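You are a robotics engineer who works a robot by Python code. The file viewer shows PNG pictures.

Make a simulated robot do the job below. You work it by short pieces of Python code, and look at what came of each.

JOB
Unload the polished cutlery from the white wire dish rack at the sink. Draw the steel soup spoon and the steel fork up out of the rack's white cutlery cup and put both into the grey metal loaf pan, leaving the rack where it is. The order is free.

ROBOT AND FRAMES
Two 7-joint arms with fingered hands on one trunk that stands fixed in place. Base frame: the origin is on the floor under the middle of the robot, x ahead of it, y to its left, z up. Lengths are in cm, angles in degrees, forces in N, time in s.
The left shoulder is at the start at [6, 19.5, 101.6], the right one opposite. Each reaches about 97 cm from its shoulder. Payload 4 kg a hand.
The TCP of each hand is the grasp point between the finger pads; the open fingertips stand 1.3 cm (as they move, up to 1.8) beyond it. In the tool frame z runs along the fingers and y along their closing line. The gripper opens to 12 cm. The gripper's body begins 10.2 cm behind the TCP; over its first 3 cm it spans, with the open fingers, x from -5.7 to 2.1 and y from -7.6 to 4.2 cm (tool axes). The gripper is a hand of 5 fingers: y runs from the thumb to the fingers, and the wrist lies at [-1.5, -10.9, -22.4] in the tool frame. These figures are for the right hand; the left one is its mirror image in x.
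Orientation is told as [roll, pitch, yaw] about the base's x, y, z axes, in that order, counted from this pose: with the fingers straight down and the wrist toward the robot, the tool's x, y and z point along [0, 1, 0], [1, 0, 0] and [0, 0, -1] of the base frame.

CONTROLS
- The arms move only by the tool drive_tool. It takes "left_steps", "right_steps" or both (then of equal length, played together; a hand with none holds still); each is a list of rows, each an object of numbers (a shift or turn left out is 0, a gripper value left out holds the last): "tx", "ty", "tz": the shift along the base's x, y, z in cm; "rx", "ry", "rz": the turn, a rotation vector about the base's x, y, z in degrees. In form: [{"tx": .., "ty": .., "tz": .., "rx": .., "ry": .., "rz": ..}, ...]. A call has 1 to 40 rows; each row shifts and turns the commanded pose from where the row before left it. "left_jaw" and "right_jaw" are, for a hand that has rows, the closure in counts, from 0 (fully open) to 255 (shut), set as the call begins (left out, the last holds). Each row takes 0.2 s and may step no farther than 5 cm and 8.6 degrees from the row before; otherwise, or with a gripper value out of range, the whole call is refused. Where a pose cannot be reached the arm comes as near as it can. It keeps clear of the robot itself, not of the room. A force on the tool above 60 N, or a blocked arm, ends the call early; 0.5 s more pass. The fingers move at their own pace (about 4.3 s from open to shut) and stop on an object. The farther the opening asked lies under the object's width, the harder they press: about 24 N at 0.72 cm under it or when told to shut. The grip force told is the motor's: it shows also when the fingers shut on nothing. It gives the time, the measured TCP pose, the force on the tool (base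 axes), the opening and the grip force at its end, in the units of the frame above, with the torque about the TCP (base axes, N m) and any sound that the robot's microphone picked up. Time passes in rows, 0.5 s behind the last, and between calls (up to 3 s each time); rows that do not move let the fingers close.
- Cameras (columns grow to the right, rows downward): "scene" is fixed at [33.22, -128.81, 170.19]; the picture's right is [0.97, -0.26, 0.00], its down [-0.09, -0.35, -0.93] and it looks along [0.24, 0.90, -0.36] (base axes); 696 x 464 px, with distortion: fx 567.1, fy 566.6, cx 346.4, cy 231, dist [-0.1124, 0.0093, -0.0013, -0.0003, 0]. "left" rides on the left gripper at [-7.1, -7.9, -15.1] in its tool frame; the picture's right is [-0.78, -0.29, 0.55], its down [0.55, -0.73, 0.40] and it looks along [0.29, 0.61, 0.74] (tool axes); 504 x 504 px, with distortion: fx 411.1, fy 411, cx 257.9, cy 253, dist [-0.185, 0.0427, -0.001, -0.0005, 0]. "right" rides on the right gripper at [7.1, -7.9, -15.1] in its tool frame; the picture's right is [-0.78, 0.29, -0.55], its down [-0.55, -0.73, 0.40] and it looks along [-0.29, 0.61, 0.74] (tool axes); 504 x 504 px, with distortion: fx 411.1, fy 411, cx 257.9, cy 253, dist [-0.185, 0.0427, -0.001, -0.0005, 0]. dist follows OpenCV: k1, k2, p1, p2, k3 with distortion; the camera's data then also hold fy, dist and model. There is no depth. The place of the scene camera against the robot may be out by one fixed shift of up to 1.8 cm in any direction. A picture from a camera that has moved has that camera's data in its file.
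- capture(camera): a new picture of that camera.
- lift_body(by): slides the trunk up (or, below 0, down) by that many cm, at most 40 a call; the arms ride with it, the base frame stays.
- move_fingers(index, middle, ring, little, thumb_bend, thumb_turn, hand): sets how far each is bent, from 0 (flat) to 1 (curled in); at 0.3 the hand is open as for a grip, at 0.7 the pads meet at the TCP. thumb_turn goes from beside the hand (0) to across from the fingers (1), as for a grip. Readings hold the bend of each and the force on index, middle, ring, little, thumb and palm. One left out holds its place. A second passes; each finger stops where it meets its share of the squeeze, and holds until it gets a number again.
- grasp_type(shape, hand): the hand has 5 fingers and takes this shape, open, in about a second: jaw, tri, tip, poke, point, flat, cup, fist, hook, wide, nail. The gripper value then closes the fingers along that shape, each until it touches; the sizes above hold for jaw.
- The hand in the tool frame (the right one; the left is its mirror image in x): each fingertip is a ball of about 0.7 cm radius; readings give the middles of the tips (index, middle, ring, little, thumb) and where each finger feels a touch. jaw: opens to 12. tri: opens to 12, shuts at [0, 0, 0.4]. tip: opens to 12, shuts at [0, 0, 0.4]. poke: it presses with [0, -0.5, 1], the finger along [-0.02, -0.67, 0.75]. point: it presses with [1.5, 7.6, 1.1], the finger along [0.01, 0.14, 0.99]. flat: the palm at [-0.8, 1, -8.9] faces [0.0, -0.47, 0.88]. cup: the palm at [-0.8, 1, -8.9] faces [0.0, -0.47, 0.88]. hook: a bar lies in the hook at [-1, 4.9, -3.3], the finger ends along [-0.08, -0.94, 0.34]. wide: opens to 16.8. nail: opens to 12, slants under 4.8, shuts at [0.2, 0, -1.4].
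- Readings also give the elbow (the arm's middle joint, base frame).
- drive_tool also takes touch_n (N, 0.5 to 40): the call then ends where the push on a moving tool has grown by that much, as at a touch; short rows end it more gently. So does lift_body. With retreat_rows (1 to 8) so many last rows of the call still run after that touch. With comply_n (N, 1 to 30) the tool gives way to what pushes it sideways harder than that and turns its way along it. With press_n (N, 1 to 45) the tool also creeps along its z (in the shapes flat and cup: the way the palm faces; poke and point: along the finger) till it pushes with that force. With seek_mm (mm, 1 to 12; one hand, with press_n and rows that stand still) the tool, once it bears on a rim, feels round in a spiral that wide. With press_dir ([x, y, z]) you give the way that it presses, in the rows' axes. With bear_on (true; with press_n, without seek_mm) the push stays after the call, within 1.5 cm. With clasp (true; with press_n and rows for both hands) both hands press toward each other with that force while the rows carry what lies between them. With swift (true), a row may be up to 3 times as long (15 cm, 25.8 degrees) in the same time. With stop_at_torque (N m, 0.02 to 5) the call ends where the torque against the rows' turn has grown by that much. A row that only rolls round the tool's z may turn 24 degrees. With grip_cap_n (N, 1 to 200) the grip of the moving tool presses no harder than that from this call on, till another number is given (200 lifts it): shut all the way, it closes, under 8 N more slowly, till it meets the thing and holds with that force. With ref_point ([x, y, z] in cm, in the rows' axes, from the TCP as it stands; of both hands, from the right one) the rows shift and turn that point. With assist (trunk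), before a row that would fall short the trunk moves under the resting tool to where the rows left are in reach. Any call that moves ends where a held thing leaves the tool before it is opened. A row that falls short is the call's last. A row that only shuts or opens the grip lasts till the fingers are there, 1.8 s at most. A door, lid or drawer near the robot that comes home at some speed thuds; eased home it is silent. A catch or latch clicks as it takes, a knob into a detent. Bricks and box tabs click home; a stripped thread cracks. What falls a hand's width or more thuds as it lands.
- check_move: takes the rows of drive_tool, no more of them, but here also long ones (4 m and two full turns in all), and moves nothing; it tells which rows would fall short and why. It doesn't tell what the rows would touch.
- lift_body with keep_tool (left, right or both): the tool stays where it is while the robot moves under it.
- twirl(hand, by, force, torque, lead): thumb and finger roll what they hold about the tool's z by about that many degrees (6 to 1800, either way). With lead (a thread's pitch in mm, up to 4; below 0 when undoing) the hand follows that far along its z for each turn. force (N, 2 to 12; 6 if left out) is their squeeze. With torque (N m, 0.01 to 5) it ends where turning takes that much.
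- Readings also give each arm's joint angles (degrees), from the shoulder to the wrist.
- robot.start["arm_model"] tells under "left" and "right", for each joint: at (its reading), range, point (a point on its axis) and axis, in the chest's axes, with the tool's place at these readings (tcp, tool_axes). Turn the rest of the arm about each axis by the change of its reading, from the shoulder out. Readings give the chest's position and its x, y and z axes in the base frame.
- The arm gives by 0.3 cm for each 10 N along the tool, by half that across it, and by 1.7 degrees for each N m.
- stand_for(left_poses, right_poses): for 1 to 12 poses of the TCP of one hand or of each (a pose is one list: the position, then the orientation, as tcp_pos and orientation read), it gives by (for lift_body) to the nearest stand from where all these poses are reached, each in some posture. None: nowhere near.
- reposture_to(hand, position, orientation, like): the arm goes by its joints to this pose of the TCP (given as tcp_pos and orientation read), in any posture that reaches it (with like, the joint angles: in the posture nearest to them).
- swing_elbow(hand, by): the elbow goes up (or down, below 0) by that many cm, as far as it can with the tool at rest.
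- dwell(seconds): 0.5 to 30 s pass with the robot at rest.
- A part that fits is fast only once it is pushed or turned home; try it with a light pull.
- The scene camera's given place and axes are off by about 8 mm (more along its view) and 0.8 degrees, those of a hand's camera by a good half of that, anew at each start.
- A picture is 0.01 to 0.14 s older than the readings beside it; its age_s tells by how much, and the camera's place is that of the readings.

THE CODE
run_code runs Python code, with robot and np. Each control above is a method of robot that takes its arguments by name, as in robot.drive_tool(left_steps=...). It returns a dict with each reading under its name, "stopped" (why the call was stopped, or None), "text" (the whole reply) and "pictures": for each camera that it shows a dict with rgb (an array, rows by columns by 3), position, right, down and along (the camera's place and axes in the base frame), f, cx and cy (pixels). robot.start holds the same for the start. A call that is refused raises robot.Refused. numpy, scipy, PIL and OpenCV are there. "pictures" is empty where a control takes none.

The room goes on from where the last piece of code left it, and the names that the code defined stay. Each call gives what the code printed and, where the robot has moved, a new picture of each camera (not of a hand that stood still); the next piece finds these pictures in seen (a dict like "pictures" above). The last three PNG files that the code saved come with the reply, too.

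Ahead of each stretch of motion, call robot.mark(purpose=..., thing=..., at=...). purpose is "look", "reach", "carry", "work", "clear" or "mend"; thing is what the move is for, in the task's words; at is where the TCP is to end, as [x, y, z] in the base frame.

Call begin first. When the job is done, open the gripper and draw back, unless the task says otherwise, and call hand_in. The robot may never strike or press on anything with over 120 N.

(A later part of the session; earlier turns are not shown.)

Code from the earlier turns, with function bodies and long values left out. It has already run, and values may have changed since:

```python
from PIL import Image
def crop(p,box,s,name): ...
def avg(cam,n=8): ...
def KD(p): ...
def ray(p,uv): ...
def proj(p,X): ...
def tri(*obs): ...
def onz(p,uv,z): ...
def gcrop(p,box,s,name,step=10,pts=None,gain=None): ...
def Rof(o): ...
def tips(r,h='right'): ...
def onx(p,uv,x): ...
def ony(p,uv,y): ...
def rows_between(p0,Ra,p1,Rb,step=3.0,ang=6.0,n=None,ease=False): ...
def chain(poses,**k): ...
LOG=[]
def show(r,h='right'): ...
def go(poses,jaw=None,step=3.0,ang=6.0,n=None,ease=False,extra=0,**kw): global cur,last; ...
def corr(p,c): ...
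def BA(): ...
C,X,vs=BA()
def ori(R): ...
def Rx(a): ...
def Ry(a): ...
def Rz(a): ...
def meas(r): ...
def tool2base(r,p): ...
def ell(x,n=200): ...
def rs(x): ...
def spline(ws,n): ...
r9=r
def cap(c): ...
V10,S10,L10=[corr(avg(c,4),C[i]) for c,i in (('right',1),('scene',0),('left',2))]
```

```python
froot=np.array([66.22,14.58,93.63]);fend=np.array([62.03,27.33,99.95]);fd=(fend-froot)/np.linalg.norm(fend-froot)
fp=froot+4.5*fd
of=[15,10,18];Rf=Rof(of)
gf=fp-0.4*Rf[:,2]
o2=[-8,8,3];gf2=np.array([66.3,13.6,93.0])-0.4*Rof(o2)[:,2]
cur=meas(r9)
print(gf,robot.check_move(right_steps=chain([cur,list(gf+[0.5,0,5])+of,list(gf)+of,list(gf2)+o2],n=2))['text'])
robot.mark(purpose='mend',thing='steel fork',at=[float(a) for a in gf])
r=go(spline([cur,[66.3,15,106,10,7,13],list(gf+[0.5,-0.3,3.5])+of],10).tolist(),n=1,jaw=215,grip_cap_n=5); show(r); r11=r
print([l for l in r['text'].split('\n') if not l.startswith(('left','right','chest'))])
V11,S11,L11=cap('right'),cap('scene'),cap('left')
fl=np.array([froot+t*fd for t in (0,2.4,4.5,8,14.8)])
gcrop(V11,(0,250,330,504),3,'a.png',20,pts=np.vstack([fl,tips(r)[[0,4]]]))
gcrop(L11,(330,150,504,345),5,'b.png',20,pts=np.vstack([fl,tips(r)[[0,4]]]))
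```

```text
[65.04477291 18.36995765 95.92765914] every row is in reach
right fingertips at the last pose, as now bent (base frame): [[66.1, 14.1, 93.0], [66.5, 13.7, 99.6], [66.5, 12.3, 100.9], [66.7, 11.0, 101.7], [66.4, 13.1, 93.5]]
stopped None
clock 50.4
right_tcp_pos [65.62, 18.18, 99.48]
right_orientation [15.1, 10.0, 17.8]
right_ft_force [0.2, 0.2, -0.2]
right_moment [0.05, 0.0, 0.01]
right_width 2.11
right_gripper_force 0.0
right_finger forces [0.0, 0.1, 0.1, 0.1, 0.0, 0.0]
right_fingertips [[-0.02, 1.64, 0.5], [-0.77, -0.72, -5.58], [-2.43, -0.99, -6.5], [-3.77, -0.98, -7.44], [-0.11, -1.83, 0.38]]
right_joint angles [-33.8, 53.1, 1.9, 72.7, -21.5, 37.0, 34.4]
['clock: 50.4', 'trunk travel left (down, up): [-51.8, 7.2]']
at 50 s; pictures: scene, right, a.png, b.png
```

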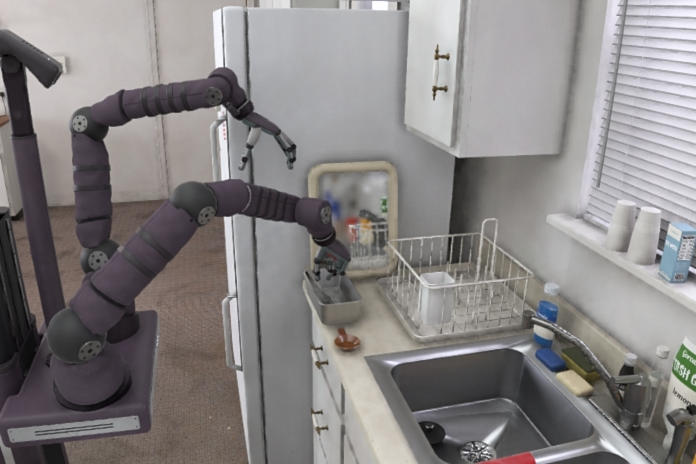

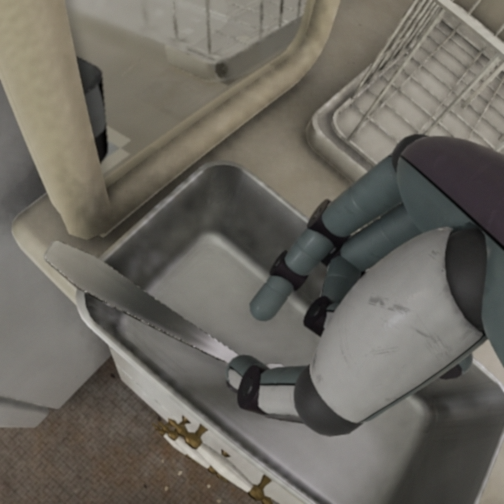

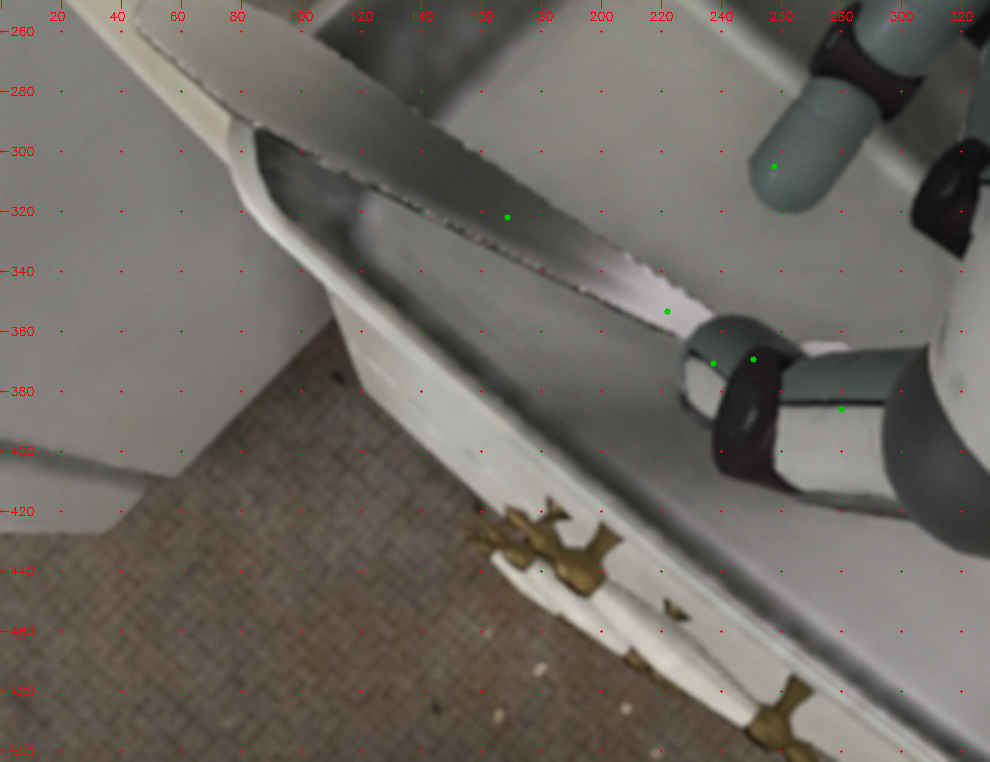

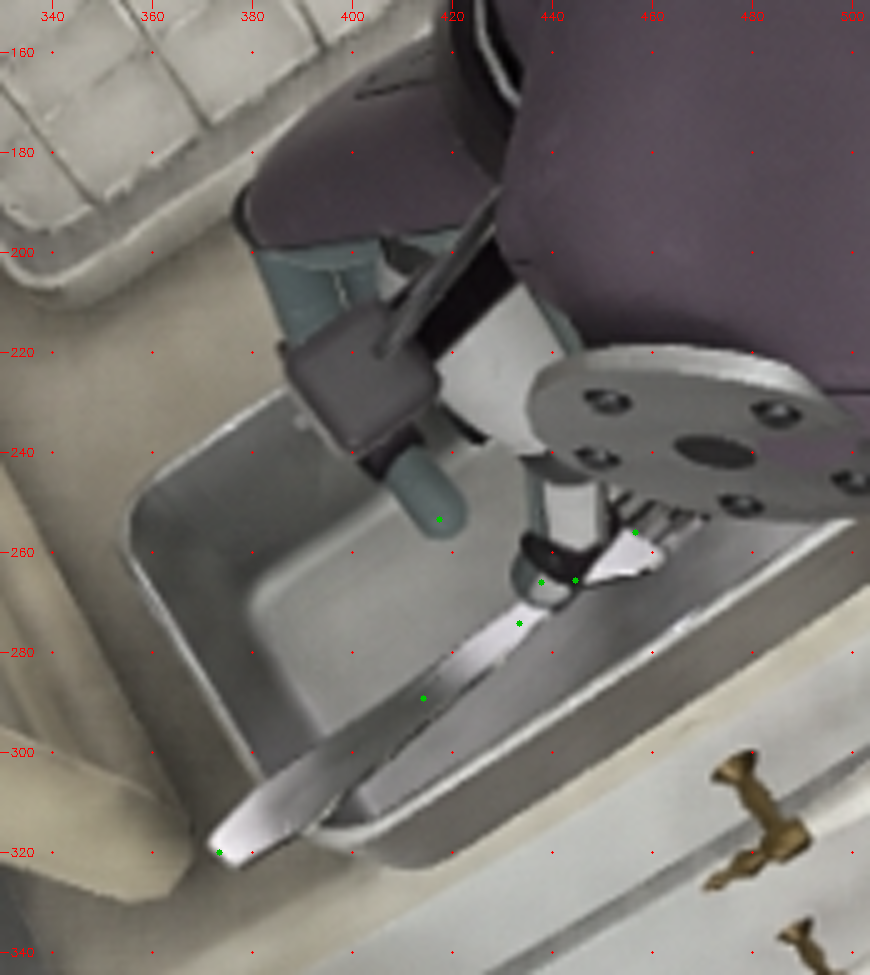

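```python
cur=meas(r11)
r=go(list(gf+[0,0,-0.22])+of,step=1.0,touch_n=4); print(r['stopped'],r['right_tcp_pos'],r['right_finger forces'],r.get('right_touch'))
if not r['stopped'] and max(r['right_finger forces'])<0.5:
    r=go(cur,jaw=255,n=1,grip_cap_n=5)
show(r); print(r.get('right_touch')); r12=r
V12=cap('right')
gcrop(V12,(60,230,360,450),3,'a.png',20,pts=np.vstack([fl,tips(r)[[0,4]]]))
```

```text
None [65.06, 18.31, 95.65] [0.0, 0.1, 0.1, 0.0, 0.0, 0.1] None
stopped None
clock 53.8
right_tcp_pos [65.07, 18.3, 95.63]
right_orientation [15.1, 10.0, 17.9]
right_ft_force [-0.1, -0.4, 0.1]
right_moment [-0.03, -0.04, -0.02]
right_width 0.34
right_gripper_force 4.5
right_finger forces [0.0, 0.0, 0.1, 0.0, 0.0, 0.1]
right_fingertips [[0.04, 0.36, 0.24], [-0.8, -0.72, -6.25], [-2.41, -0.89, -7.3], [-3.8, -0.91, -7.81], [0.11, -0.49, 0.16]]
right_joint angles [-34.4, 54.8, 0.0, 76.3, -21.5, 31.6, 35.6]
None
at 54 s; pictures: scene, right, a.png
```

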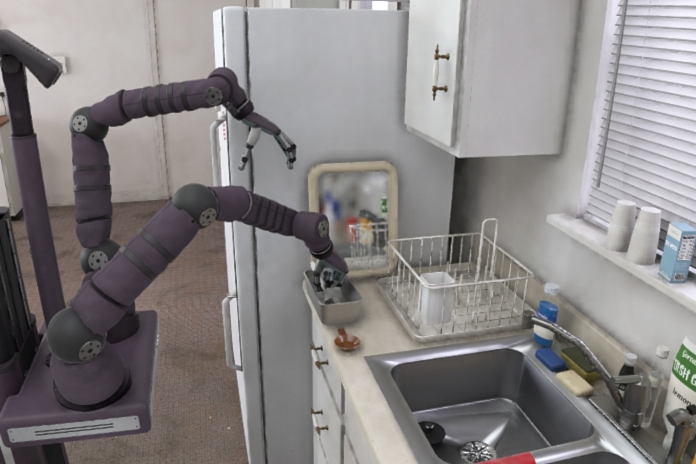

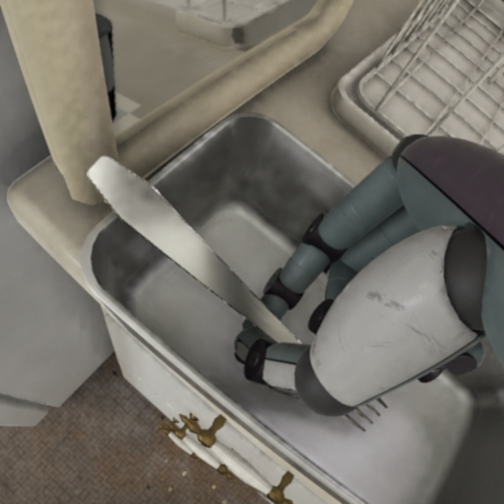

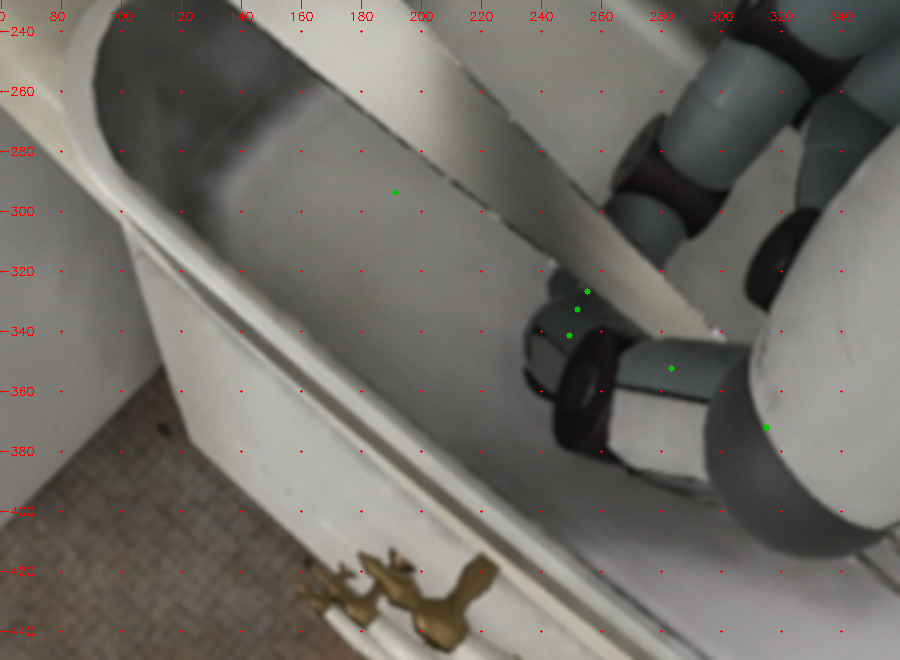

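```python
V12,S12,L12=cap('right'),cap('scene'),cap('left')
gcrop(V12,(60,130,420,450),3,'a.png',20)
gcrop(L12,(330,190,504,345),5,'b.png',20)
gcrop(S12,(290,235,370,325),9,'c.png',10)
print([onz(V12,uv,92.45).tolist() for uv in [(364,430),(387,406)]])
```

```text
[[65.96, 10.19, 92.45], [67.91, 9.75, 92.45]]
at 54 s; pictures: a.png, b.png, c.png
```

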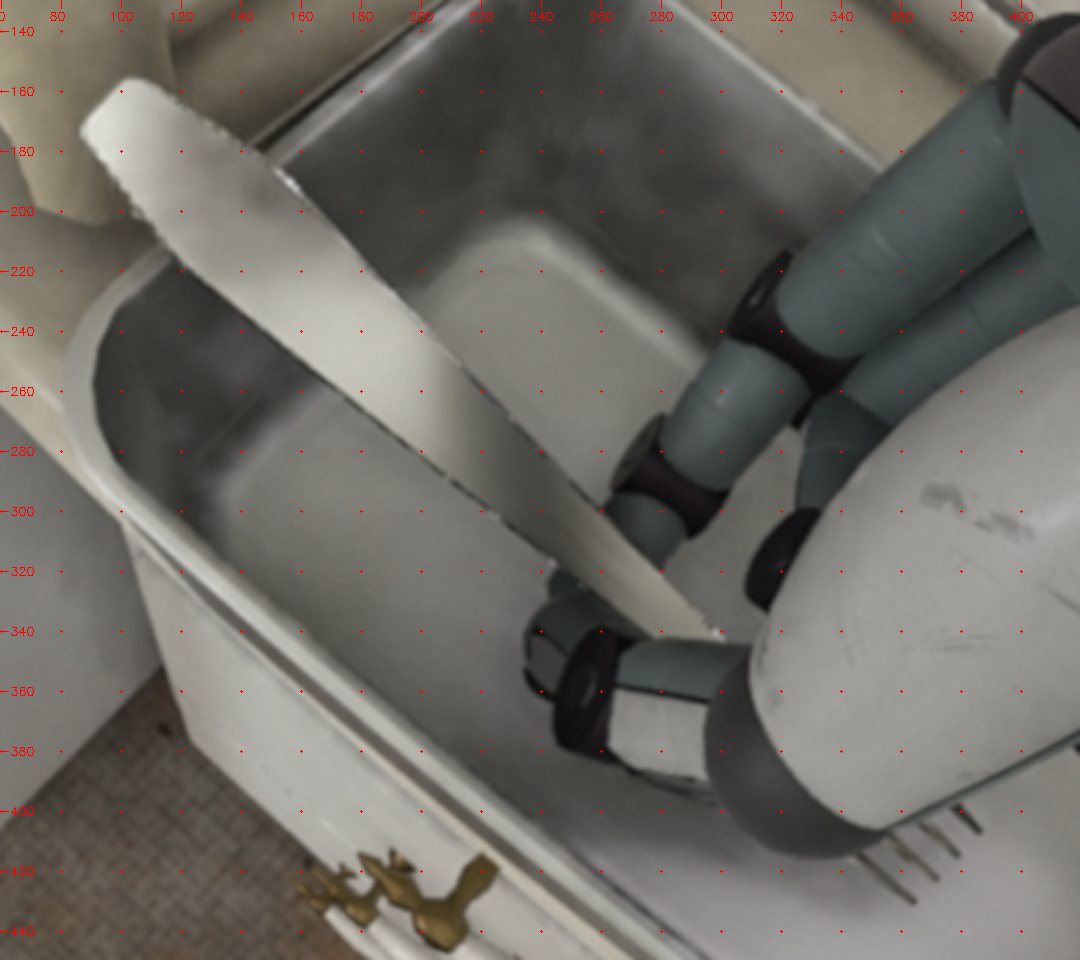

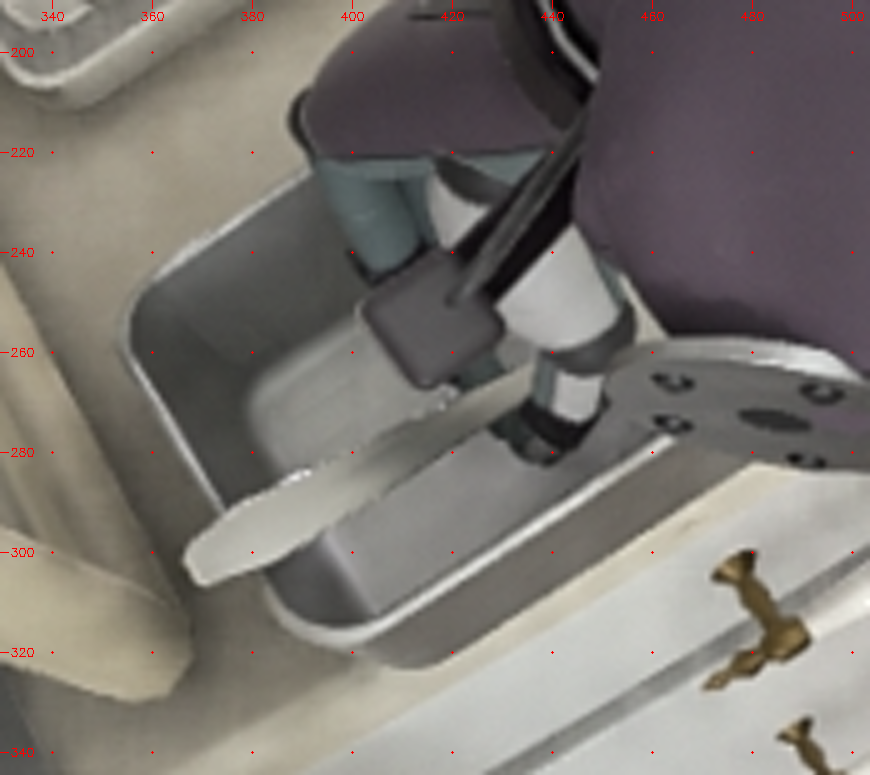

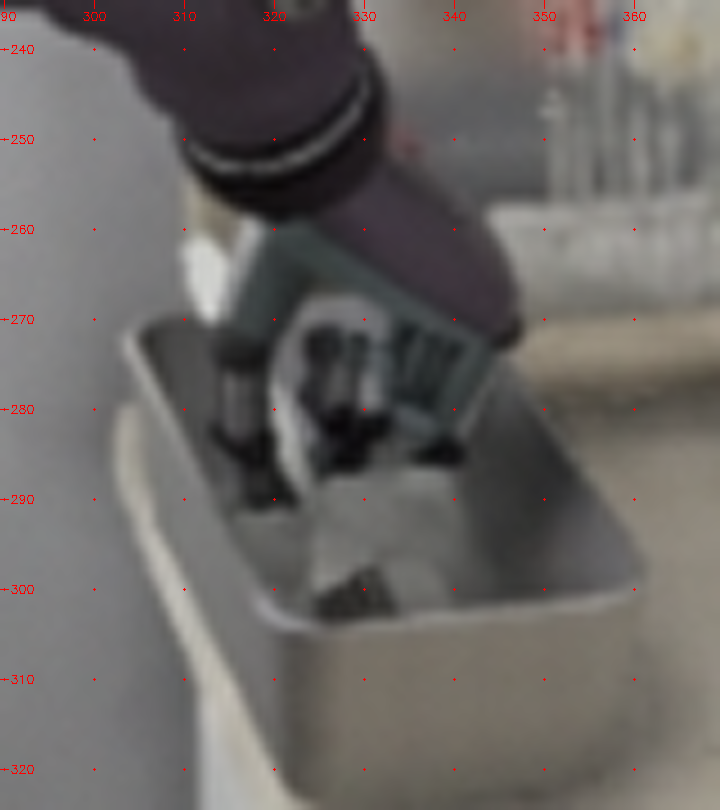

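```python
e,er=tri((V12,(95,164)),(L12,(368,304)),(S12,(311.5,261.5)));print('end',e,er)
t,er=tri((V12,(375,417.5)),(S12,(329.5,303.5)));print('tips',t,er,np.linalg.norm(e-t))
o,d=ray(V12,(375,417.5))
for s in np.arange(20,26,.5):
    q=o+s*d;print(q.round(2),np.linalg.norm(q-e).round(2))
```

```text
end [ 63.98  26.86 100.45] [0.07, 0.07, 0.04]
tips [66.02 10.92 94.39] [0.14, 0.14] 17.174655746186005
[65.52 11.66 96.06] 15.9
[65.69 11.46 95.63] 16.23
[65.85 11.27 95.2 ] 16.56
[66.02 11.07 94.77] 16.9
[66.19 10.88 94.34] 17.25
[66.35 10.68 93.91] 17.61
[66.52 10.49 93.48] 17.98
[66.69 10.29 93.05] 18.35
[66.85 10.1  92.62] 18.72
[67.02  9.9  92.19] 19.11
[67.18  9.7  91.76] 19.49
[67.35  9.51 91.33] 19.89
at 54 s; pictures: none, as the robot has not moved
```

```python
cur=meas(r12)
robot.mark(purpose='mend',thing='steel fork',at=[66.2,14.3,93.4])
r=go(spline([cur,[65.8,15.6,95.2,8,9,13],[66.2,14.3,93.4,0,8,8]],9).tolist(),n=1,touch_n=5); show(r); print(r.get('right_touch')); r13=r
V13,S13,L13=cap('right'),cap('scene'),cap('left')
gcrop(L13,(330,150,504,345),5,'b.png',20)
```

```text
stopped None
clock 56.5
right_tcp_pos [66.14, 14.29, 93.49]
right_orientation [0.0, 7.9, 8.3]
right_ft_force [0.0, 0.1, -0.8]
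right_moment [0.02, 0.05, -0.02]
right_width 0.0
right_gripper_force 3.8
right_finger forces [0.0, 0.1, 0.1, 0.1, 0.1, 0.0]
right_fingertips [[-0.02, 0.4, 0.42], [-0.85, -0.69, -6.46], [-2.4, -0.71, -7.27], [-3.84, -0.84, -7.92], [0.01, -0.53, 0.31]]
right_joint angles [-46.6, 58.3, -16.9, 79.3, -28.6, 32.2, 48.7]
None
at 57 s; pictures: scene, right, b.png
```

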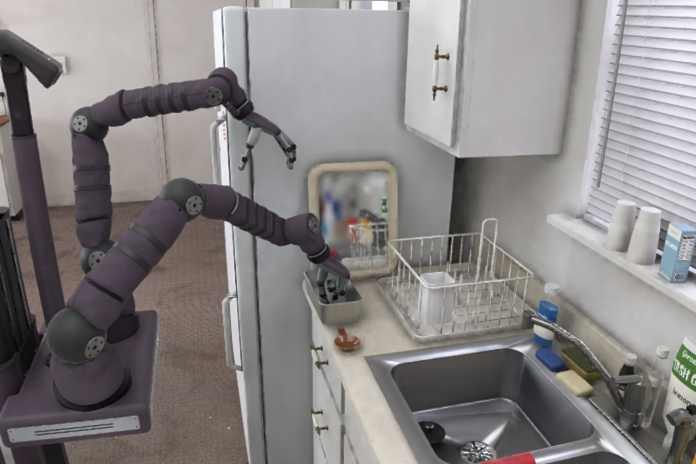

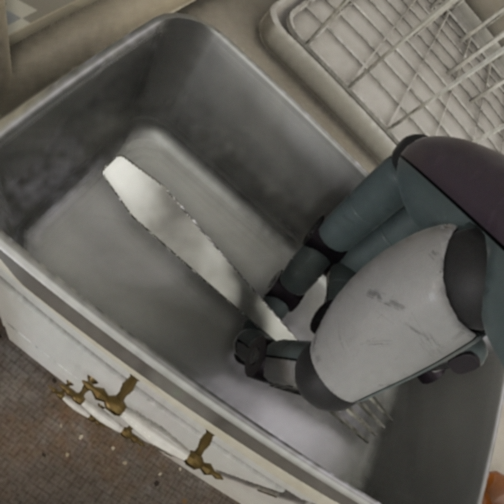

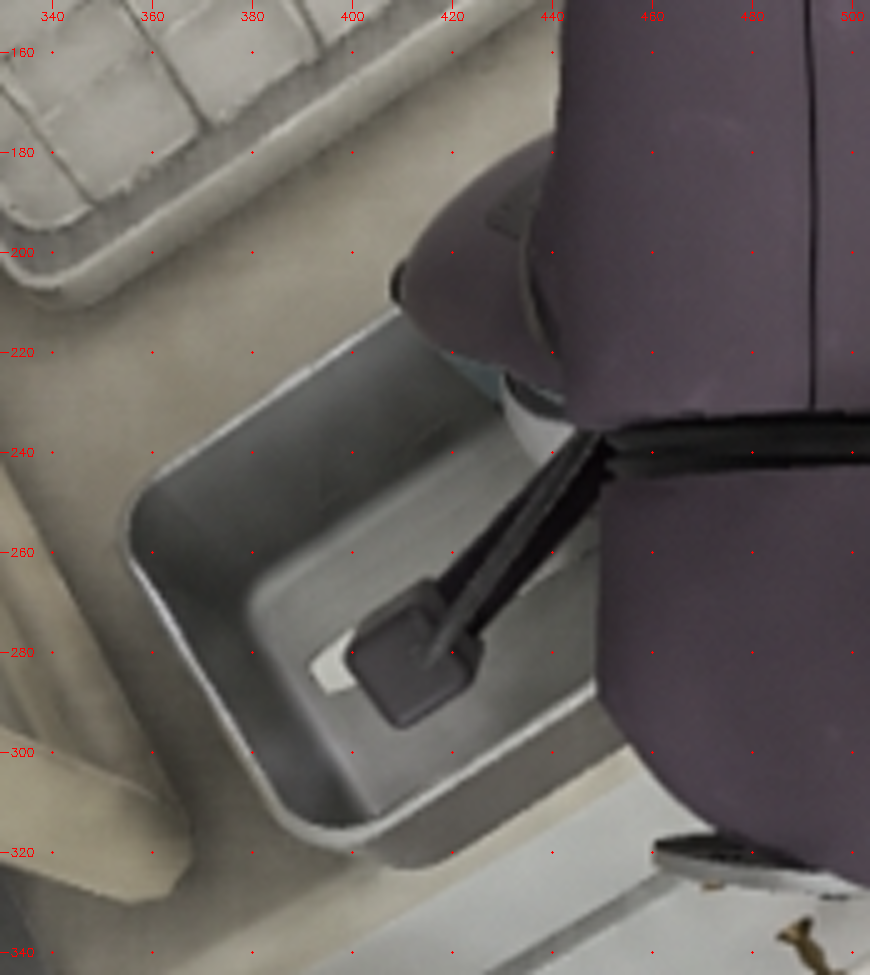

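```python
robot.mark(purpose='clear',thing='steel fork',at=[66.5,13.5,104])
r=go(cur,jaw=208,n=1); print(r['right_width'],r['right_finger forces'])
Va=cap('right');Image.fromarray(Va['rgb']).save('a.png')
P=spline([cur,[66.6,14.2,99,0,8,8],[65,12.5,104.5,2,10,7],[50,0,108,10,20,0]],14).tolist()
chk=robot.check_move(right_steps=chain([cur]+P,n=1))['text'];print(chk)
if r['right_width']>1.8 and chk.startswith('every'):
    robot.mark(purpose='clear',thing='steel fork',at=[50,0,108])
    r=go(P,n=1); show(r); r14=r
    V14,L14=corr(avg('right',4),C[1]),cap('left')
    gcrop(V14,(0,0,504,504),2,'b.png',50)
    gcrop(L14,(330,150,504,345),4,'c.png',20)
```

```text
2.27 [0.0, 0.0, 0.1, 0.0, 0.1, 0.0]
every row is in reach
right fingertips at the last pose, as now bent (base frame): [[51.4, 0.1, 107.0], [51.0, -1.8, 113.4], [51.0, -3.5, 114.2], [51.1, -5.0, 114.7], [48.0, 0.0, 108.4]]
stopped None
clock 60.9
right_tcp_pos [49.87, -0.14, 108.09]
right_orientation [9.9, 20.0, 0.1]
right_ft_force [0.1, -0.2, -0.8]
right_moment [0.01, 0.0, 0.02]
right_width 2.28
right_gripper_force 0.0
right_finger forces [0.1, 0.1, 0.1, 0.0, 0.1, 0.1]
right_fingertips [[0.04, 1.75, 0.44], [-0.84, -0.8, -5.58], [-2.35, -1.1, -6.6], [-3.79, -1.05, -7.46], [-0.03, -1.87, 0.35]]
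right_joint angles [-47.4, 17.5, -14.8, 110.1, -20.5, 46.3, 48.5]
at 61 s; pictures: scene, right, a.png, b.png, c.png
```

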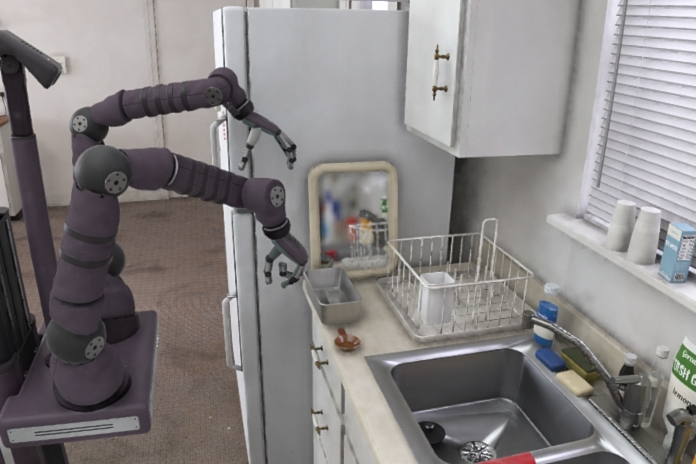

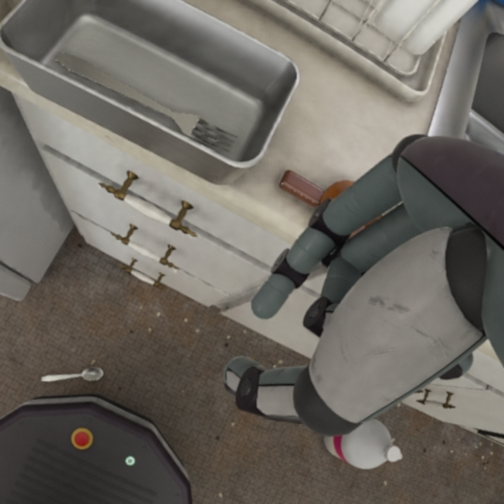

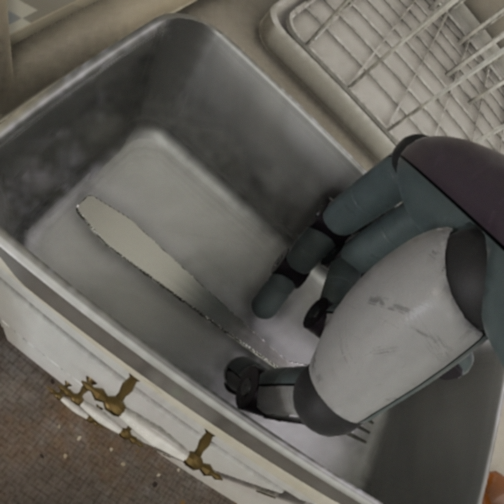

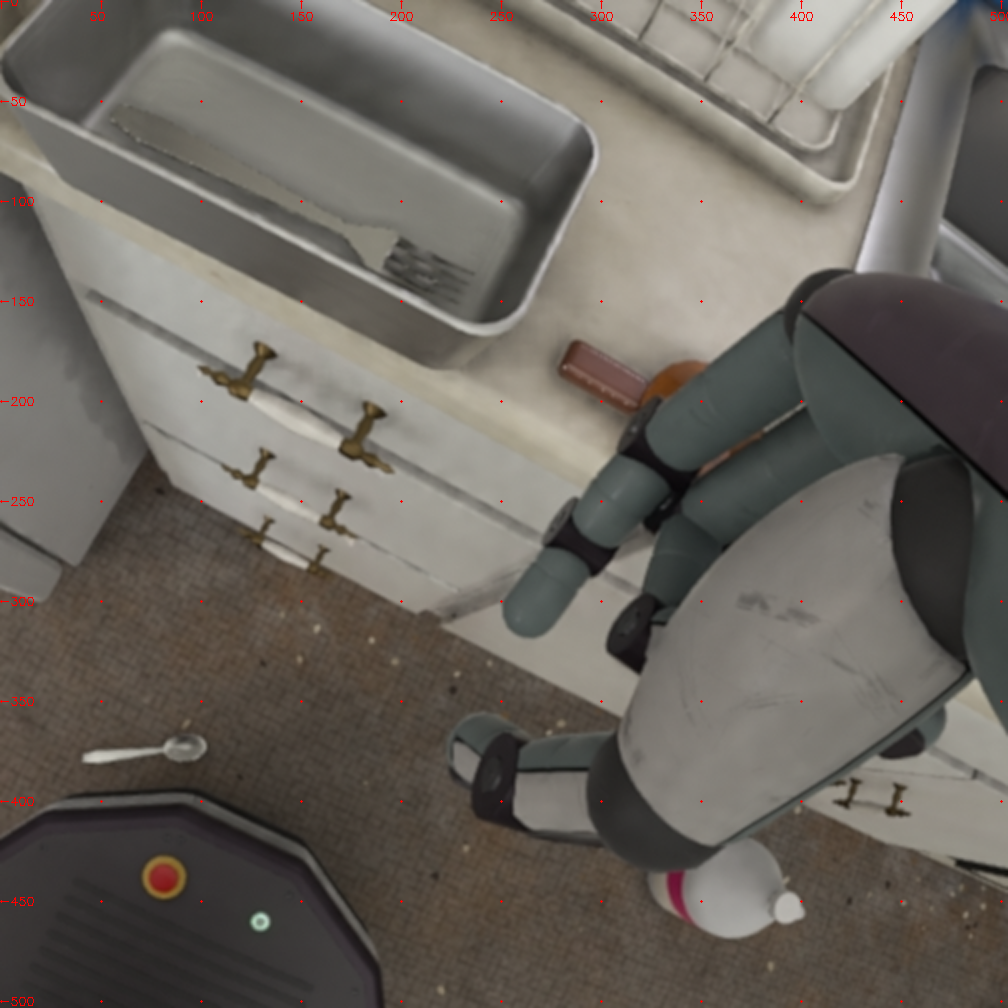

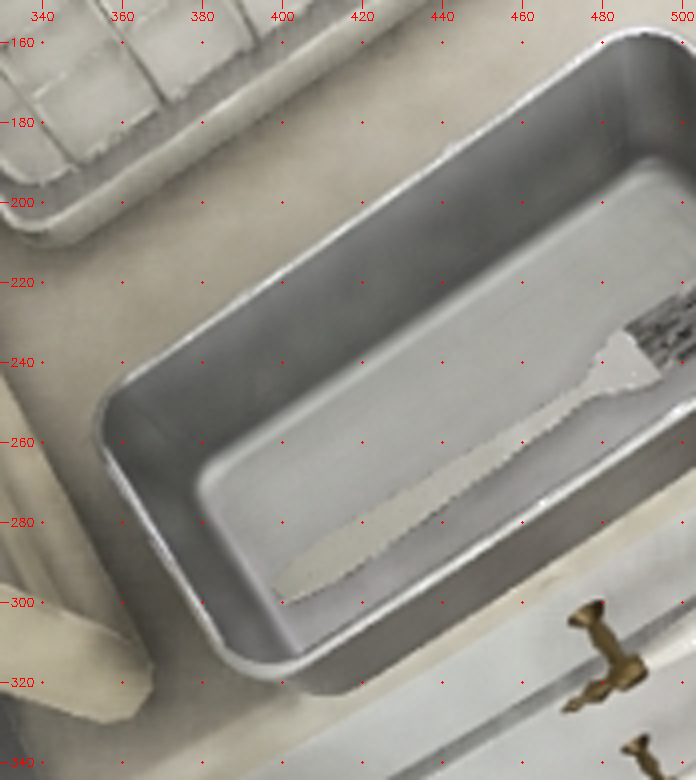

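```python
gcrop(V14,(30,350,120,410),11,'a.png',10)
sh,sb=onz(V14,(41,378),0.4),onz(V14,(103,373),0.8);print(sh,sb,np.linalg.norm(sh-sb))
for z in (0,15,25,30):print(z,[onz(V14,uv,z)[:2].tolist() for uv in [(0,417),(28,400),(97,394),(155,424),(188,477),(191,503)]])
print('bottle',onz(V14,(345,445),0),onz(V14,(393,453),28))
print('fridge',onz(V14,(22,298),3),onz(V14,(74,228),0))
print('handle',tri((V14,(118,194)),(L14,(484,316))))
sd=(sb-sh);sd[2]=0;sd/=np.linalg.norm(sd);ang=np.degrees(np.arctan2(sd[1],sd[0]));print(ang)
gp=sh+sd*8
for yaw in (ang+90,ang-90):
  for pitch in (-30,-15,0,15,30):
    ps=[[gp[0],gp[1],1.0,0,pitch,yaw]]
    print(round(yaw),pitch,'R',robot.stand_for(right_poses=ps)['text'],'| L',robot.stand_for(left_poses=ps)['text'])
```

```text
[25.05 24.41  0.4 ] [34.32  9.42  0.8 ] 17.629322165074868
0 [[9.82, 29.7], [17.77, 24.86], [28.12, 8.23], [27.47, -10.64], [17.08, -26.34], [10.22, -30.56]]
15 [[14.3, 26.69], [21.3, 22.42], [30.42, 7.77], [29.84, -8.85], [20.69, -22.68], [14.65, -26.4]]
25 [[17.28, 24.68], [23.65, 20.8], [31.95, 7.47], [31.42, -7.66], [23.1, -20.24], [17.6, -23.62]]
30 [[18.78, 23.67], [24.83, 19.99], [32.71, 7.32], [32.22, -7.06], [24.3, -19.02], [19.07, -22.23]]
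bottle [ 44.38 -70.35   0.  ] [ 47.83 -68.62  28.  ]
fridge [42.52 39.58  3.  ] [67.84 37.81  0.  ]
handle (array([61.67, 14.81, 78.14]), [0.4, 0.4])
-58.26684464547961
32 -30 R by: None | L by: None
32 -15 R by: None | L by: None
32 0 R by: None | L by: None
32 15 R by: None | L by: None
32 30 R by: -40.0 | L by: None
-148 -30 R by: None | L by: None
-148 -15 R by: None | L by: None
-148 0 R by: None | L by: None
-148 15 R by: None | L by: None
-148 30 R by: None | L by: None
at 61 s; pictures: scene, a.png
```

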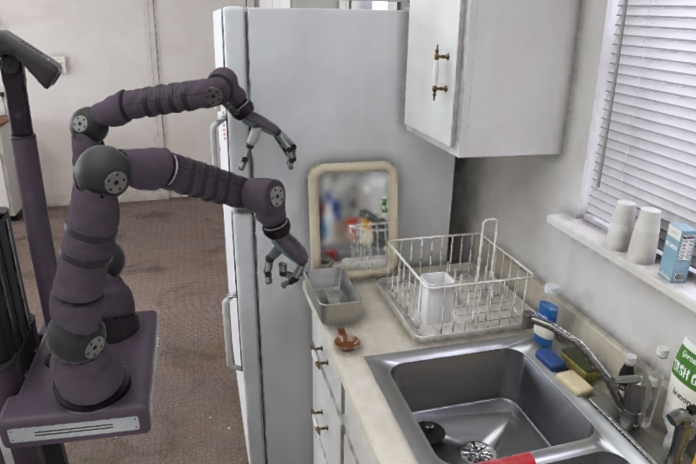

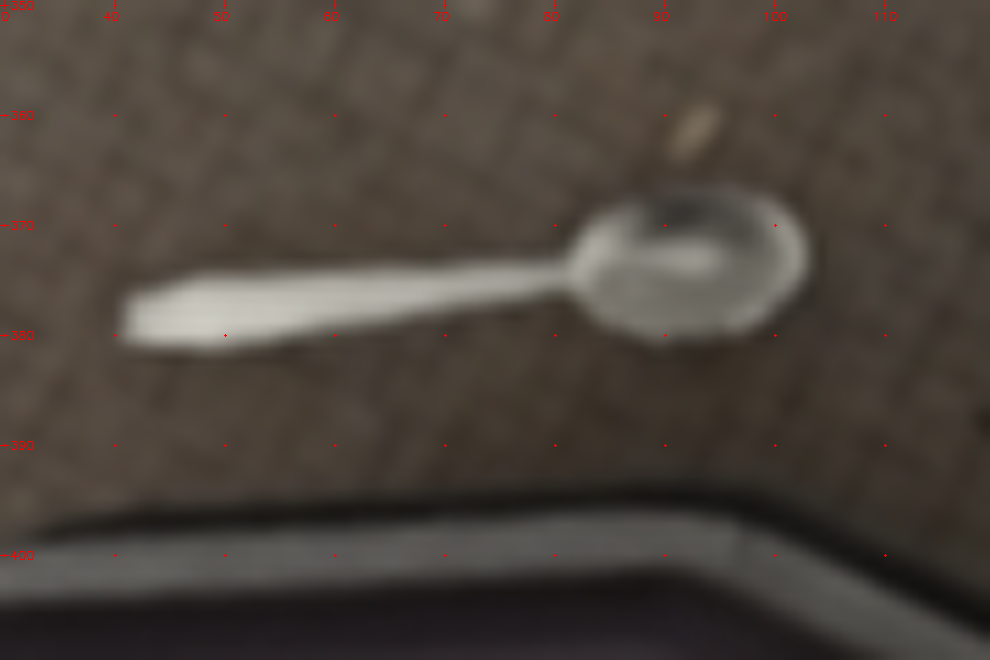

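```python
import time
def sf(h,p):
    t=robot.stand_for(**{h+'_poses':[[float(a) for a in q] for q in (p if isinstance(p[0],(list,tuple,np.ndarray)) else [p])]})
    return t['by'] if 'by' in t else t['text']
t0=time.time()
for h in ('right','left'):
  for yaw in (32,-148):
    for pitch in (-25,-12,0,12,20,30,45):
        print(h,yaw,pitch,[sf(h,[gp[0],gp[1],1.3,roll,pitch,yaw]) for roll in (-30,0,30)])
print(time.time()-t0)
for xy in [(38,12),(42,10),(46,8),(50,5),(44,0),(40,20),(45,18)]:
    print(xy,[[sf(h,[xy[0],xy[1],1.5,0,0,yaw]) for yaw in (-90,-45,0,45,90)] for h in ('right','left')])
print(time.time()-t0)
```

```text
right 32 -25 [None, None, None]
right 32 -12 [None, None, None]
right 32 0 [None, None, None]
right 32 12 [None, None, None]
right 32 20 [None, None, None]
right 32 30 [-50.0, -40.0, -50.0]
right 32 45 [-50.0, -50.0, -50.0]
right -148 -25 [None, None, None]
right -148 -12 [None, None, None]
right -148 0 [None, None, None]
right -148 12 [None, None, None]
right -148 20 [None, None, None]
right -148 30 [None, None, None]
right -148 45 [None, None, None]
left 32 -25 [None, None, None]
left 32 -12 [None, None, None]
left 32 0 [None, None, None]
left 32 12 [None, None, None]
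left 32 20 [None, None, None]
left 32 30 [None, None, None]
left 32 45 [None, None, None]
left -148 -25 [None, None, None]
left -148 -12 [None, None, None]
left -148 0 [None, None, None]
left -148 12 [None, None, None]
left -148 20 [None, None, None]
left -148 30 [None, None, None]
left -148 45 [None, None, None]
15.808951616287231
(38, 12) [[-50.0, None, None, None, None], [-40.0, None, None, None, -40.0]]
(42, 10) [[-50.0, -50.0, None, None, -50.0], [-50.0, None, None, None, -50.0]]
(46, 8) [[-50.0, -50.0, -50.0, -50.0, -50.0], [-50.0, -40.0, -40.0, -40.0, -50.0]]
(50, 5) [[-50.0, -50.0, -50.0, -50.0, -50.0], [-50.0, -50.0, -40.0, -50.0, -50.0]]
(44, 0) [[-50.0, -50.0, None, None, -50.0], [-50.0, -30.0, None, -50.0, -50.0]]
(40, 20) [[None, -50.0, None, -50.0, -50.0], [-50.0, -40.0, -40.0, None, -40.0]]
(45, 18) [[None, -50.0, -50.0, -50.0, -50.0], [-50.0, -40.0, -40.0, -40.0, -50.0]]
28.382277965545654
at 61 s; pictures: scene
```

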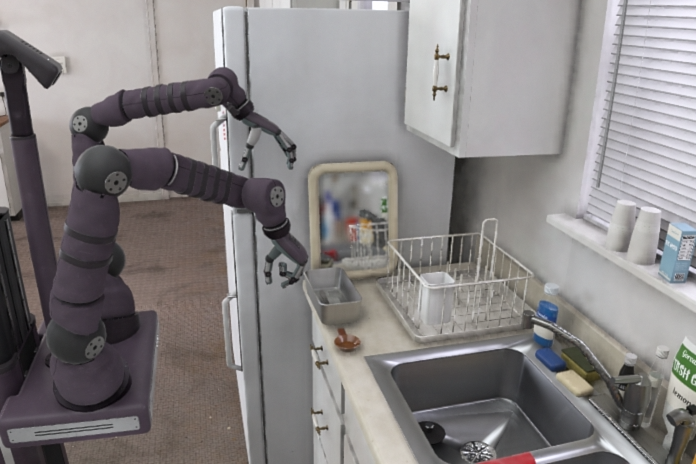

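```python
outn=np.array([np.cos(np.radians(31.7)),np.sin(np.radians(31.7)),0])
gn=sb-sd*7.2;print(gn,gn@outn)
for yaw in (-148,-125,-170,-103,167):
  for pitch in (0,-15,-30):
    print('R yaw',yaw,'pitch',pitch,[sf('right',list((gn+outn*d)[:2])+[1.3,0,pitch,yaw]) for d in (0,1,2,4,8,12)])
for pitch in (0,10,15,20,24,28):
    print('R yaw 32 pitch',pitch,[sf('right',list((gn+outn*d)[:2])+[1.3,0,pitch,32]) for d in (-2,-1,0,2,4,6,8,10,12)])
for yaw in (12,-8,-28,-58):
  for roll in (-15,-30,-45):
    print('R yaw',yaw,'roll',roll,[sf('right',list((gn+outn*d)[:2])+[1.3,roll,0,yaw]) for d in (-1,0,2,4,6,8)])
```

```text
[30.53305991 15.54364962  0.8       ] 34.14561380403919
R yaw -148 pitch 0 [None, None, None, -50.0, None, None]
R yaw -148 pitch -15 [None, None, None, None, None, None]
R yaw -148 pitch -30 [None, None, None, None, None, None]
R yaw -125 pitch 0 [None, None, None, -50.0, None, None]
R yaw -125 pitch -15 [None, None, None, None, None, None]
R yaw -125 pitch -30 [None, None, None, None, None, None]
R yaw -170 pitch 0 [None, None, None, -50.0, None, None]
R yaw -170 pitch -15 [None, None, None, None, None, None]
R yaw -170 pitch -30 [None, None, None, None, None, None]
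R yaw -103 pitch 0 [None, None, None, -50.0, None, None]
R yaw -103 pitch -15 [None, None, None, None, None, None]
R yaw -103 pitch -30 [None, None, None, None, None, None]
R yaw 167 pitch 0 [None, None, -50.0, -50.0, -50.0, None]
R yaw 167 pitch -15 [None, -50.0, -50.0, None, None, None]
R yaw 167 pitch -30 [None, None, None, None, None, None]
R yaw 32 pitch 0 [None, None, None, None, None, None, None, None, -50.0]
R yaw 32 pitch 10 [None, None, None, None, None, None, -40.0, -50.0, -50.0]
R yaw 32 pitch 15 [None, None, None, None, None, -50.0, -50.0, -50.0, -50.0]
R yaw 32 pitch 20 [None, None, None, None, -50.0, -50.0, -50.0, -50.0, -50.0]
R yaw 32 pitch 24 [None, None, None, -50.0, -50.0, -50.0, -50.0, -50.0, -50.0]
R yaw 32 pitch 28 [None, None, -40.0, -50.0, -50.0, -50.0, -50.0, -50.0, -50.0]
R yaw 12 roll -15 [None, None, None, None, None, None]
R yaw 12 roll -30 [None, None, None, None, None, -50.0]
R yaw 12 roll -45 [None, None, None, None, None, None]
R yaw -8 roll -15 [None, None, None, None, None, -50.0]
R yaw -8 roll -30 [None, None, -50.0, -50.0, -50.0, -50.0]
R yaw -8 roll -45 [None, None, None, None, None, None]
R yaw -28 roll -15 [None, None, None, -50.0, -50.0, -50.0]
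R yaw -28 roll -30 [-50.0, -50.0, -50.0, -50.0, None, None]
R yaw -28 roll -45 [None, None, None, None, None, None]
R yaw -58 roll -15 [None, None, -50.0, -50.0, -50.0, None]
R yaw -58 roll -30 [None, -50.0, None, None, None, None]
R yaw -58 roll -45 [None, None, None, None, None, None]
at 61 s; pictures: scene
```

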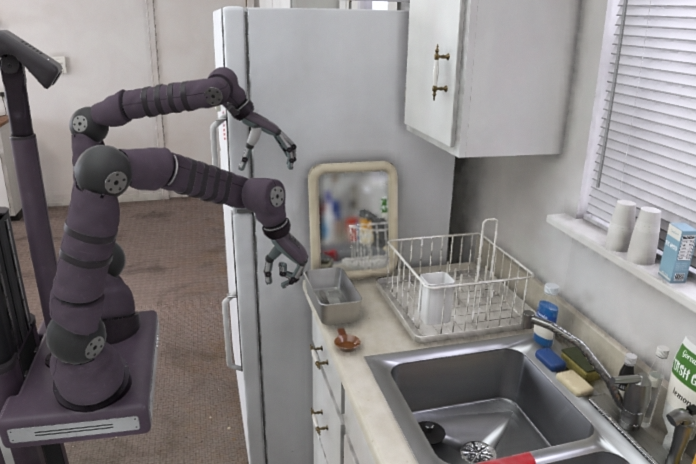

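```python
def sfm(p): return sf('right',[p[0],-p[1],p[2],-p[3],p[4],-p[5]])
def tcp_for(c,o,zt=-0.6): return np.array(c)-zt*Rof(o)[:,2]
for o in [(0,0,32),(30,0,72),(40,0,72),(20,0,92),(30,0,92),(40,0,92),(20,0,122),(30,0,122),(20,0,152),(30,0,152),(20,0,182),(0,0,212),(0,-10,212),(0,-20,212),(20,15,62),(30,15,72),(0,0,62),(0,0,92),(0,0,122)]:
    print(o,[sfm(list(tcp_for([*(gn+outn*d)[:2],0.1],o))+list(o)) for d in (-1.5,0,1.5,3,5,8,12)])
```

```text
(0, 0, 32) [None, None, None, None, None, None, -40.0]
(30, 0, 72) [None, -50.0, -50.0, -50.0, -50.0, -50.0, -50.0]
(40, 0, 72) [-50.0, -50.0, -50.0, -50.0, -50.0, -50.0, -50.0]
(20, 0, 92) [None, -50.0, -50.0, -50.0, -50.0, -50.0, -50.0]
(30, 0, 92) [None, -50.0, -50.0, -50.0, -50.0, -50.0, -50.0]
(40, 0, 92) [-50.0, -50.0, -50.0, -50.0, -50.0, -50.0, -50.0]
(20, 0, 122) [None, None, -50.0, -50.0, -50.0, -50.0, -50.0]
(30, 0, 122) [None, -50.0, -50.0, -50.0, -50.0, -50.0, -50.0]
(20, 0, 152) [None, None, -50.0, -50.0, -50.0, -50.0, -50.0]
(30, 0, 152) [None, None, -50.0, -50.0, -50.0, -50.0, -50.0]
(20, 0, 182) [None, None, -50.0, -50.0, -50.0, -50.0, -50.0]
(0, 0, 212) [None, None, None, -50.0, -50.0, -50.0, -50.0]
(0, -10, 212) [None, None, None, -50.0, -50.0, -50.0, -50.0]
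(0, -20, 212) [None, None, -50.0, -50.0, -50.0, -50.0, -50.0]
(20, 15, 62) [None, None, -40.0, -40.0, -40.0, -40.0, -50.0]
(30, 15, 72) [None, -50.0, -50.0, -50.0, -50.0, -50.0, -50.0]
(0, 0, 62) [None, None, None, None, None, None, -40.0]
(0, 0, 92) [None, None, None, None, None, -40.0, -50.0]
(0, 0, 122) [None, None, None, -50.0, -50.0, -50.0, -50.0]
at 61 s; pictures: scene
```

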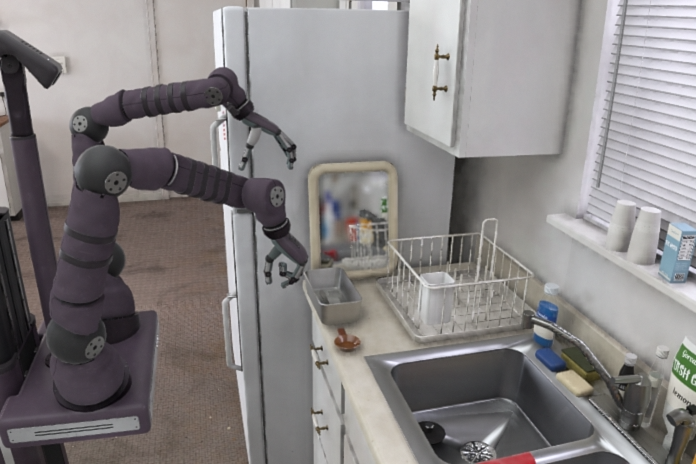

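```python
def measl(r): return list(r['left_tcp_pos'])+list(r['left_orientation'])
curl=measl(r14)
def gol(poses,jaw=None,step=3.0,ang=6.0,n=None,ease=False,extra=0,**kw):
    global curl,last
    if not isinstance(poses[0],(list,tuple,np.ndarray)): poses=[poses]
    rows=chain([curl]+[list(p) for p in poses],step=step,ang=ang,n=n,ease=ease)+[{'tx':0.0}]*extra
    a=dict(left_steps=rows,**kw)
    if jaw is not None:a['left_jaw']=int(jaw)
    r=robot.drive_tool(**a); last=r; LOG.append(r)
    curl=list(poses[-1]) if not (r['stopped'] or 'press_n' in kw) else measl(r)
    return r
def showl(r):
    show(r,'left');print('elbow',r['left_elbow'],'touch',r.get('left_touch'))
    print([l for l in r['text'].split('\n') if not l.startswith(('left_','right','chest'))])
def chl(ps,n=1): return robot.check_move(left_steps=chain([curl]+[list(p) for p in ps],n=n))['text']
P=spline([curl,[46,21,116,5,0,15],[43,19,95,15,0,45]],16).tolist()
chk=chl(P);print(chk)
if chk.startswith('every'):
    robot.mark(purpose='mend',thing='steel soup spoon',at=[30.5,15.5,0.5])
    r=robot.grasp_type(shape='nail',hand='left')
    r=gol(P,n=1,jaw=195); showl(r); r15=r
    for o in [(30,0,72),(35,0,72),(40,0,72),(35,0,62),(25,0,82),(0,0,32),(0,0,62)]:
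        print(o,[sf('left',list(tcp_for([*(gn+outn*d)[:2],0.1],o))+list(o)) for d in (-1,0,1.5,5,12,14)])
```

```text
every row is in reach
left fingertips at the last pose, as now bent (base frame): [[47.8, 23.3, 94.4], [46.6, 24.5, 94.9], [45.6, 25.6, 95.8], [45.0, 26.4, 97.9], [38.0, 14.2, 94.9]]
stopped None
clock 66.2
left_tcp_pos [42.59, 18.88, 95.03]
left_orientation [14.5, -0.2, 44.8]
left_ft_force [0.2, 0.1, -0.6]
left_moment [0.03, 0.01, 0.04]
left_width 2.87
left_gripper_force 0.0
left_finger forces [0.0, 0.1, 0.1, 0.0, 0.1, 0.1]
left_fingertips [[-0.08, 2.11, -1.39], [1.01, -0.63, -5.55], [2.36, -1.1, -6.67], [3.72, -1.12, -7.2], [-0.01, -2.23, -1.44]]
left_joint angles [2.8, 16.7, 30.0, 144.9, -75.9, 69.9, 125.5]
elbow [19.49, 29.54, 141.12] touch None
['clock: 66.2', "left joints allow a turn about the tool's z of: [0.0, -50.0]", 'trunk travel left (down, up): [-51.8, 7.2]']
(30, 0, 72) [None, -50.0, -50.0, -50.0, -50.0, -50.0]
(35, 0, 72) [None, -50.0, -50.0, -50.0, -50.0, -50.0]
(40, 0, 72) [None, -50.0, -50.0, -50.0, -50.0, -50.0]
(35, 0, 62) [None, None, -50.0, -50.0, -50.0, -50.0]
(25, 0, 82) [None, -50.0, -50.0, -50.0, -50.0, -50.0]
(0, 0, 32) [None, None, None, None, -40.0, -40.0]
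(0, 0, 62) [None, None, None, None, -40.0, -40.0]
at 66 s; pictures: scene, left
```

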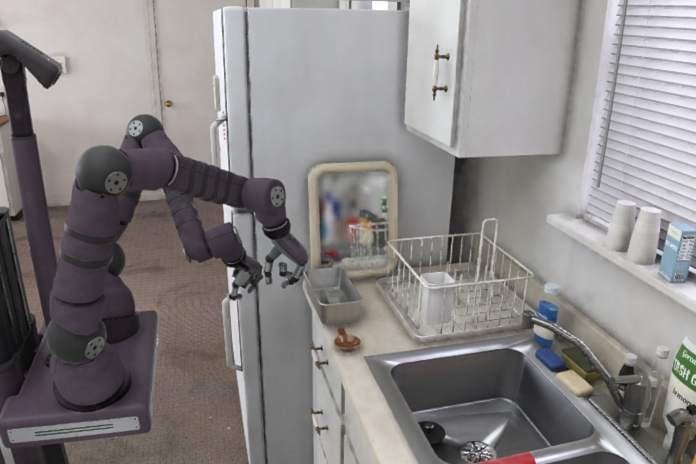

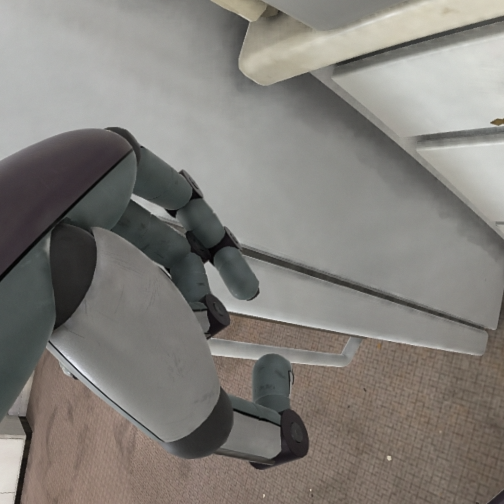

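```python
robot.mark(purpose='mend',thing='steel soup spoon',at=[30.5,15.5,0.5])
r=robot.lift_body(by=-40); print(r['stopped'],r['chest position'],r['right_ft_force'],r['left_ft_force'])
if not r['stopped']:
    r=robot.lift_body(by=-10)
showl(r); print(r['right_tcp_pos'],r['right_elbow'],r['chest position']); r16=r; curl=measl(r)
V16=corr(avg('right',4),C[1])
gcrop(V16,(0,0,504,504),2,'a.png',50,pts=[sh,sb,gn])
og=[32,0,72]
tg=tcp_for([*gn[:2],0.2],og)
print(tg,chl([[43,17,25,22,0,58],[36,17,8,32,0,72],list(tg)+og,list(tg+6*outn)+[20,0,55],list(tg+13*outn)+[0,0,32]],n=3))
```

```text
None [-0.02, -0.02, 69.5] [0.4, 0.2, 0.2] [0.4, -0.9, 0.1]
stopped None
clock 73.3
left_tcp_pos [42.59, 18.85, 45.17]
left_orientation [14.5, -0.2, 44.9]
left_ft_force [0.1, 0.1, 0.6]
left_moment [0.02, -0.02, -0.03]
left_width 2.87
left_gripper_force 0.1
left_finger forces [0.0, 0.0, 0.0, 0.1, 0.0, 0.1]
left_fingertips [[-0.08, 2.11, -1.39], [1.01, -0.63, -5.55], [2.36, -1.1, -6.67], [3.72, -1.12, -7.2], [-0.01, -2.23, -1.44]]
left_joint angles [3.3, 16.7, 30.5, 144.8, -75.8, 70.1, 125.4]
elbow [19.38, 29.75, 90.84] touch None
['clock: 73.3', 'trunk travel left (down, up): [-1.8, 57.2]']
[49.85, -0.1, 58.23] [16.25, -21.62, 93.08] [0.14, 0.03, 59.48]
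[30.23067    15.64190206 -0.30882886] left hand would fall short: row 8, 9, 10, 11, 12, 13, 14, 15 (row 8: the arm would meet the robot's body; short by 2.4 cm and 0.0 degrees; another posture of the arm reaches the last pose; with assist the robot looks for a place from which the rows are in reach)
left fingertips at the last pose, as now bent (base frame): [[43.3, 23.5, 1.0], [40.4, 22.9, 5.2], [39.3, 23.9, 6.2], [38.6, 25.0, 6.9], [39.6, 21.4, 1.0]]
at 73 s; pictures: scene, right, left, a.png
```

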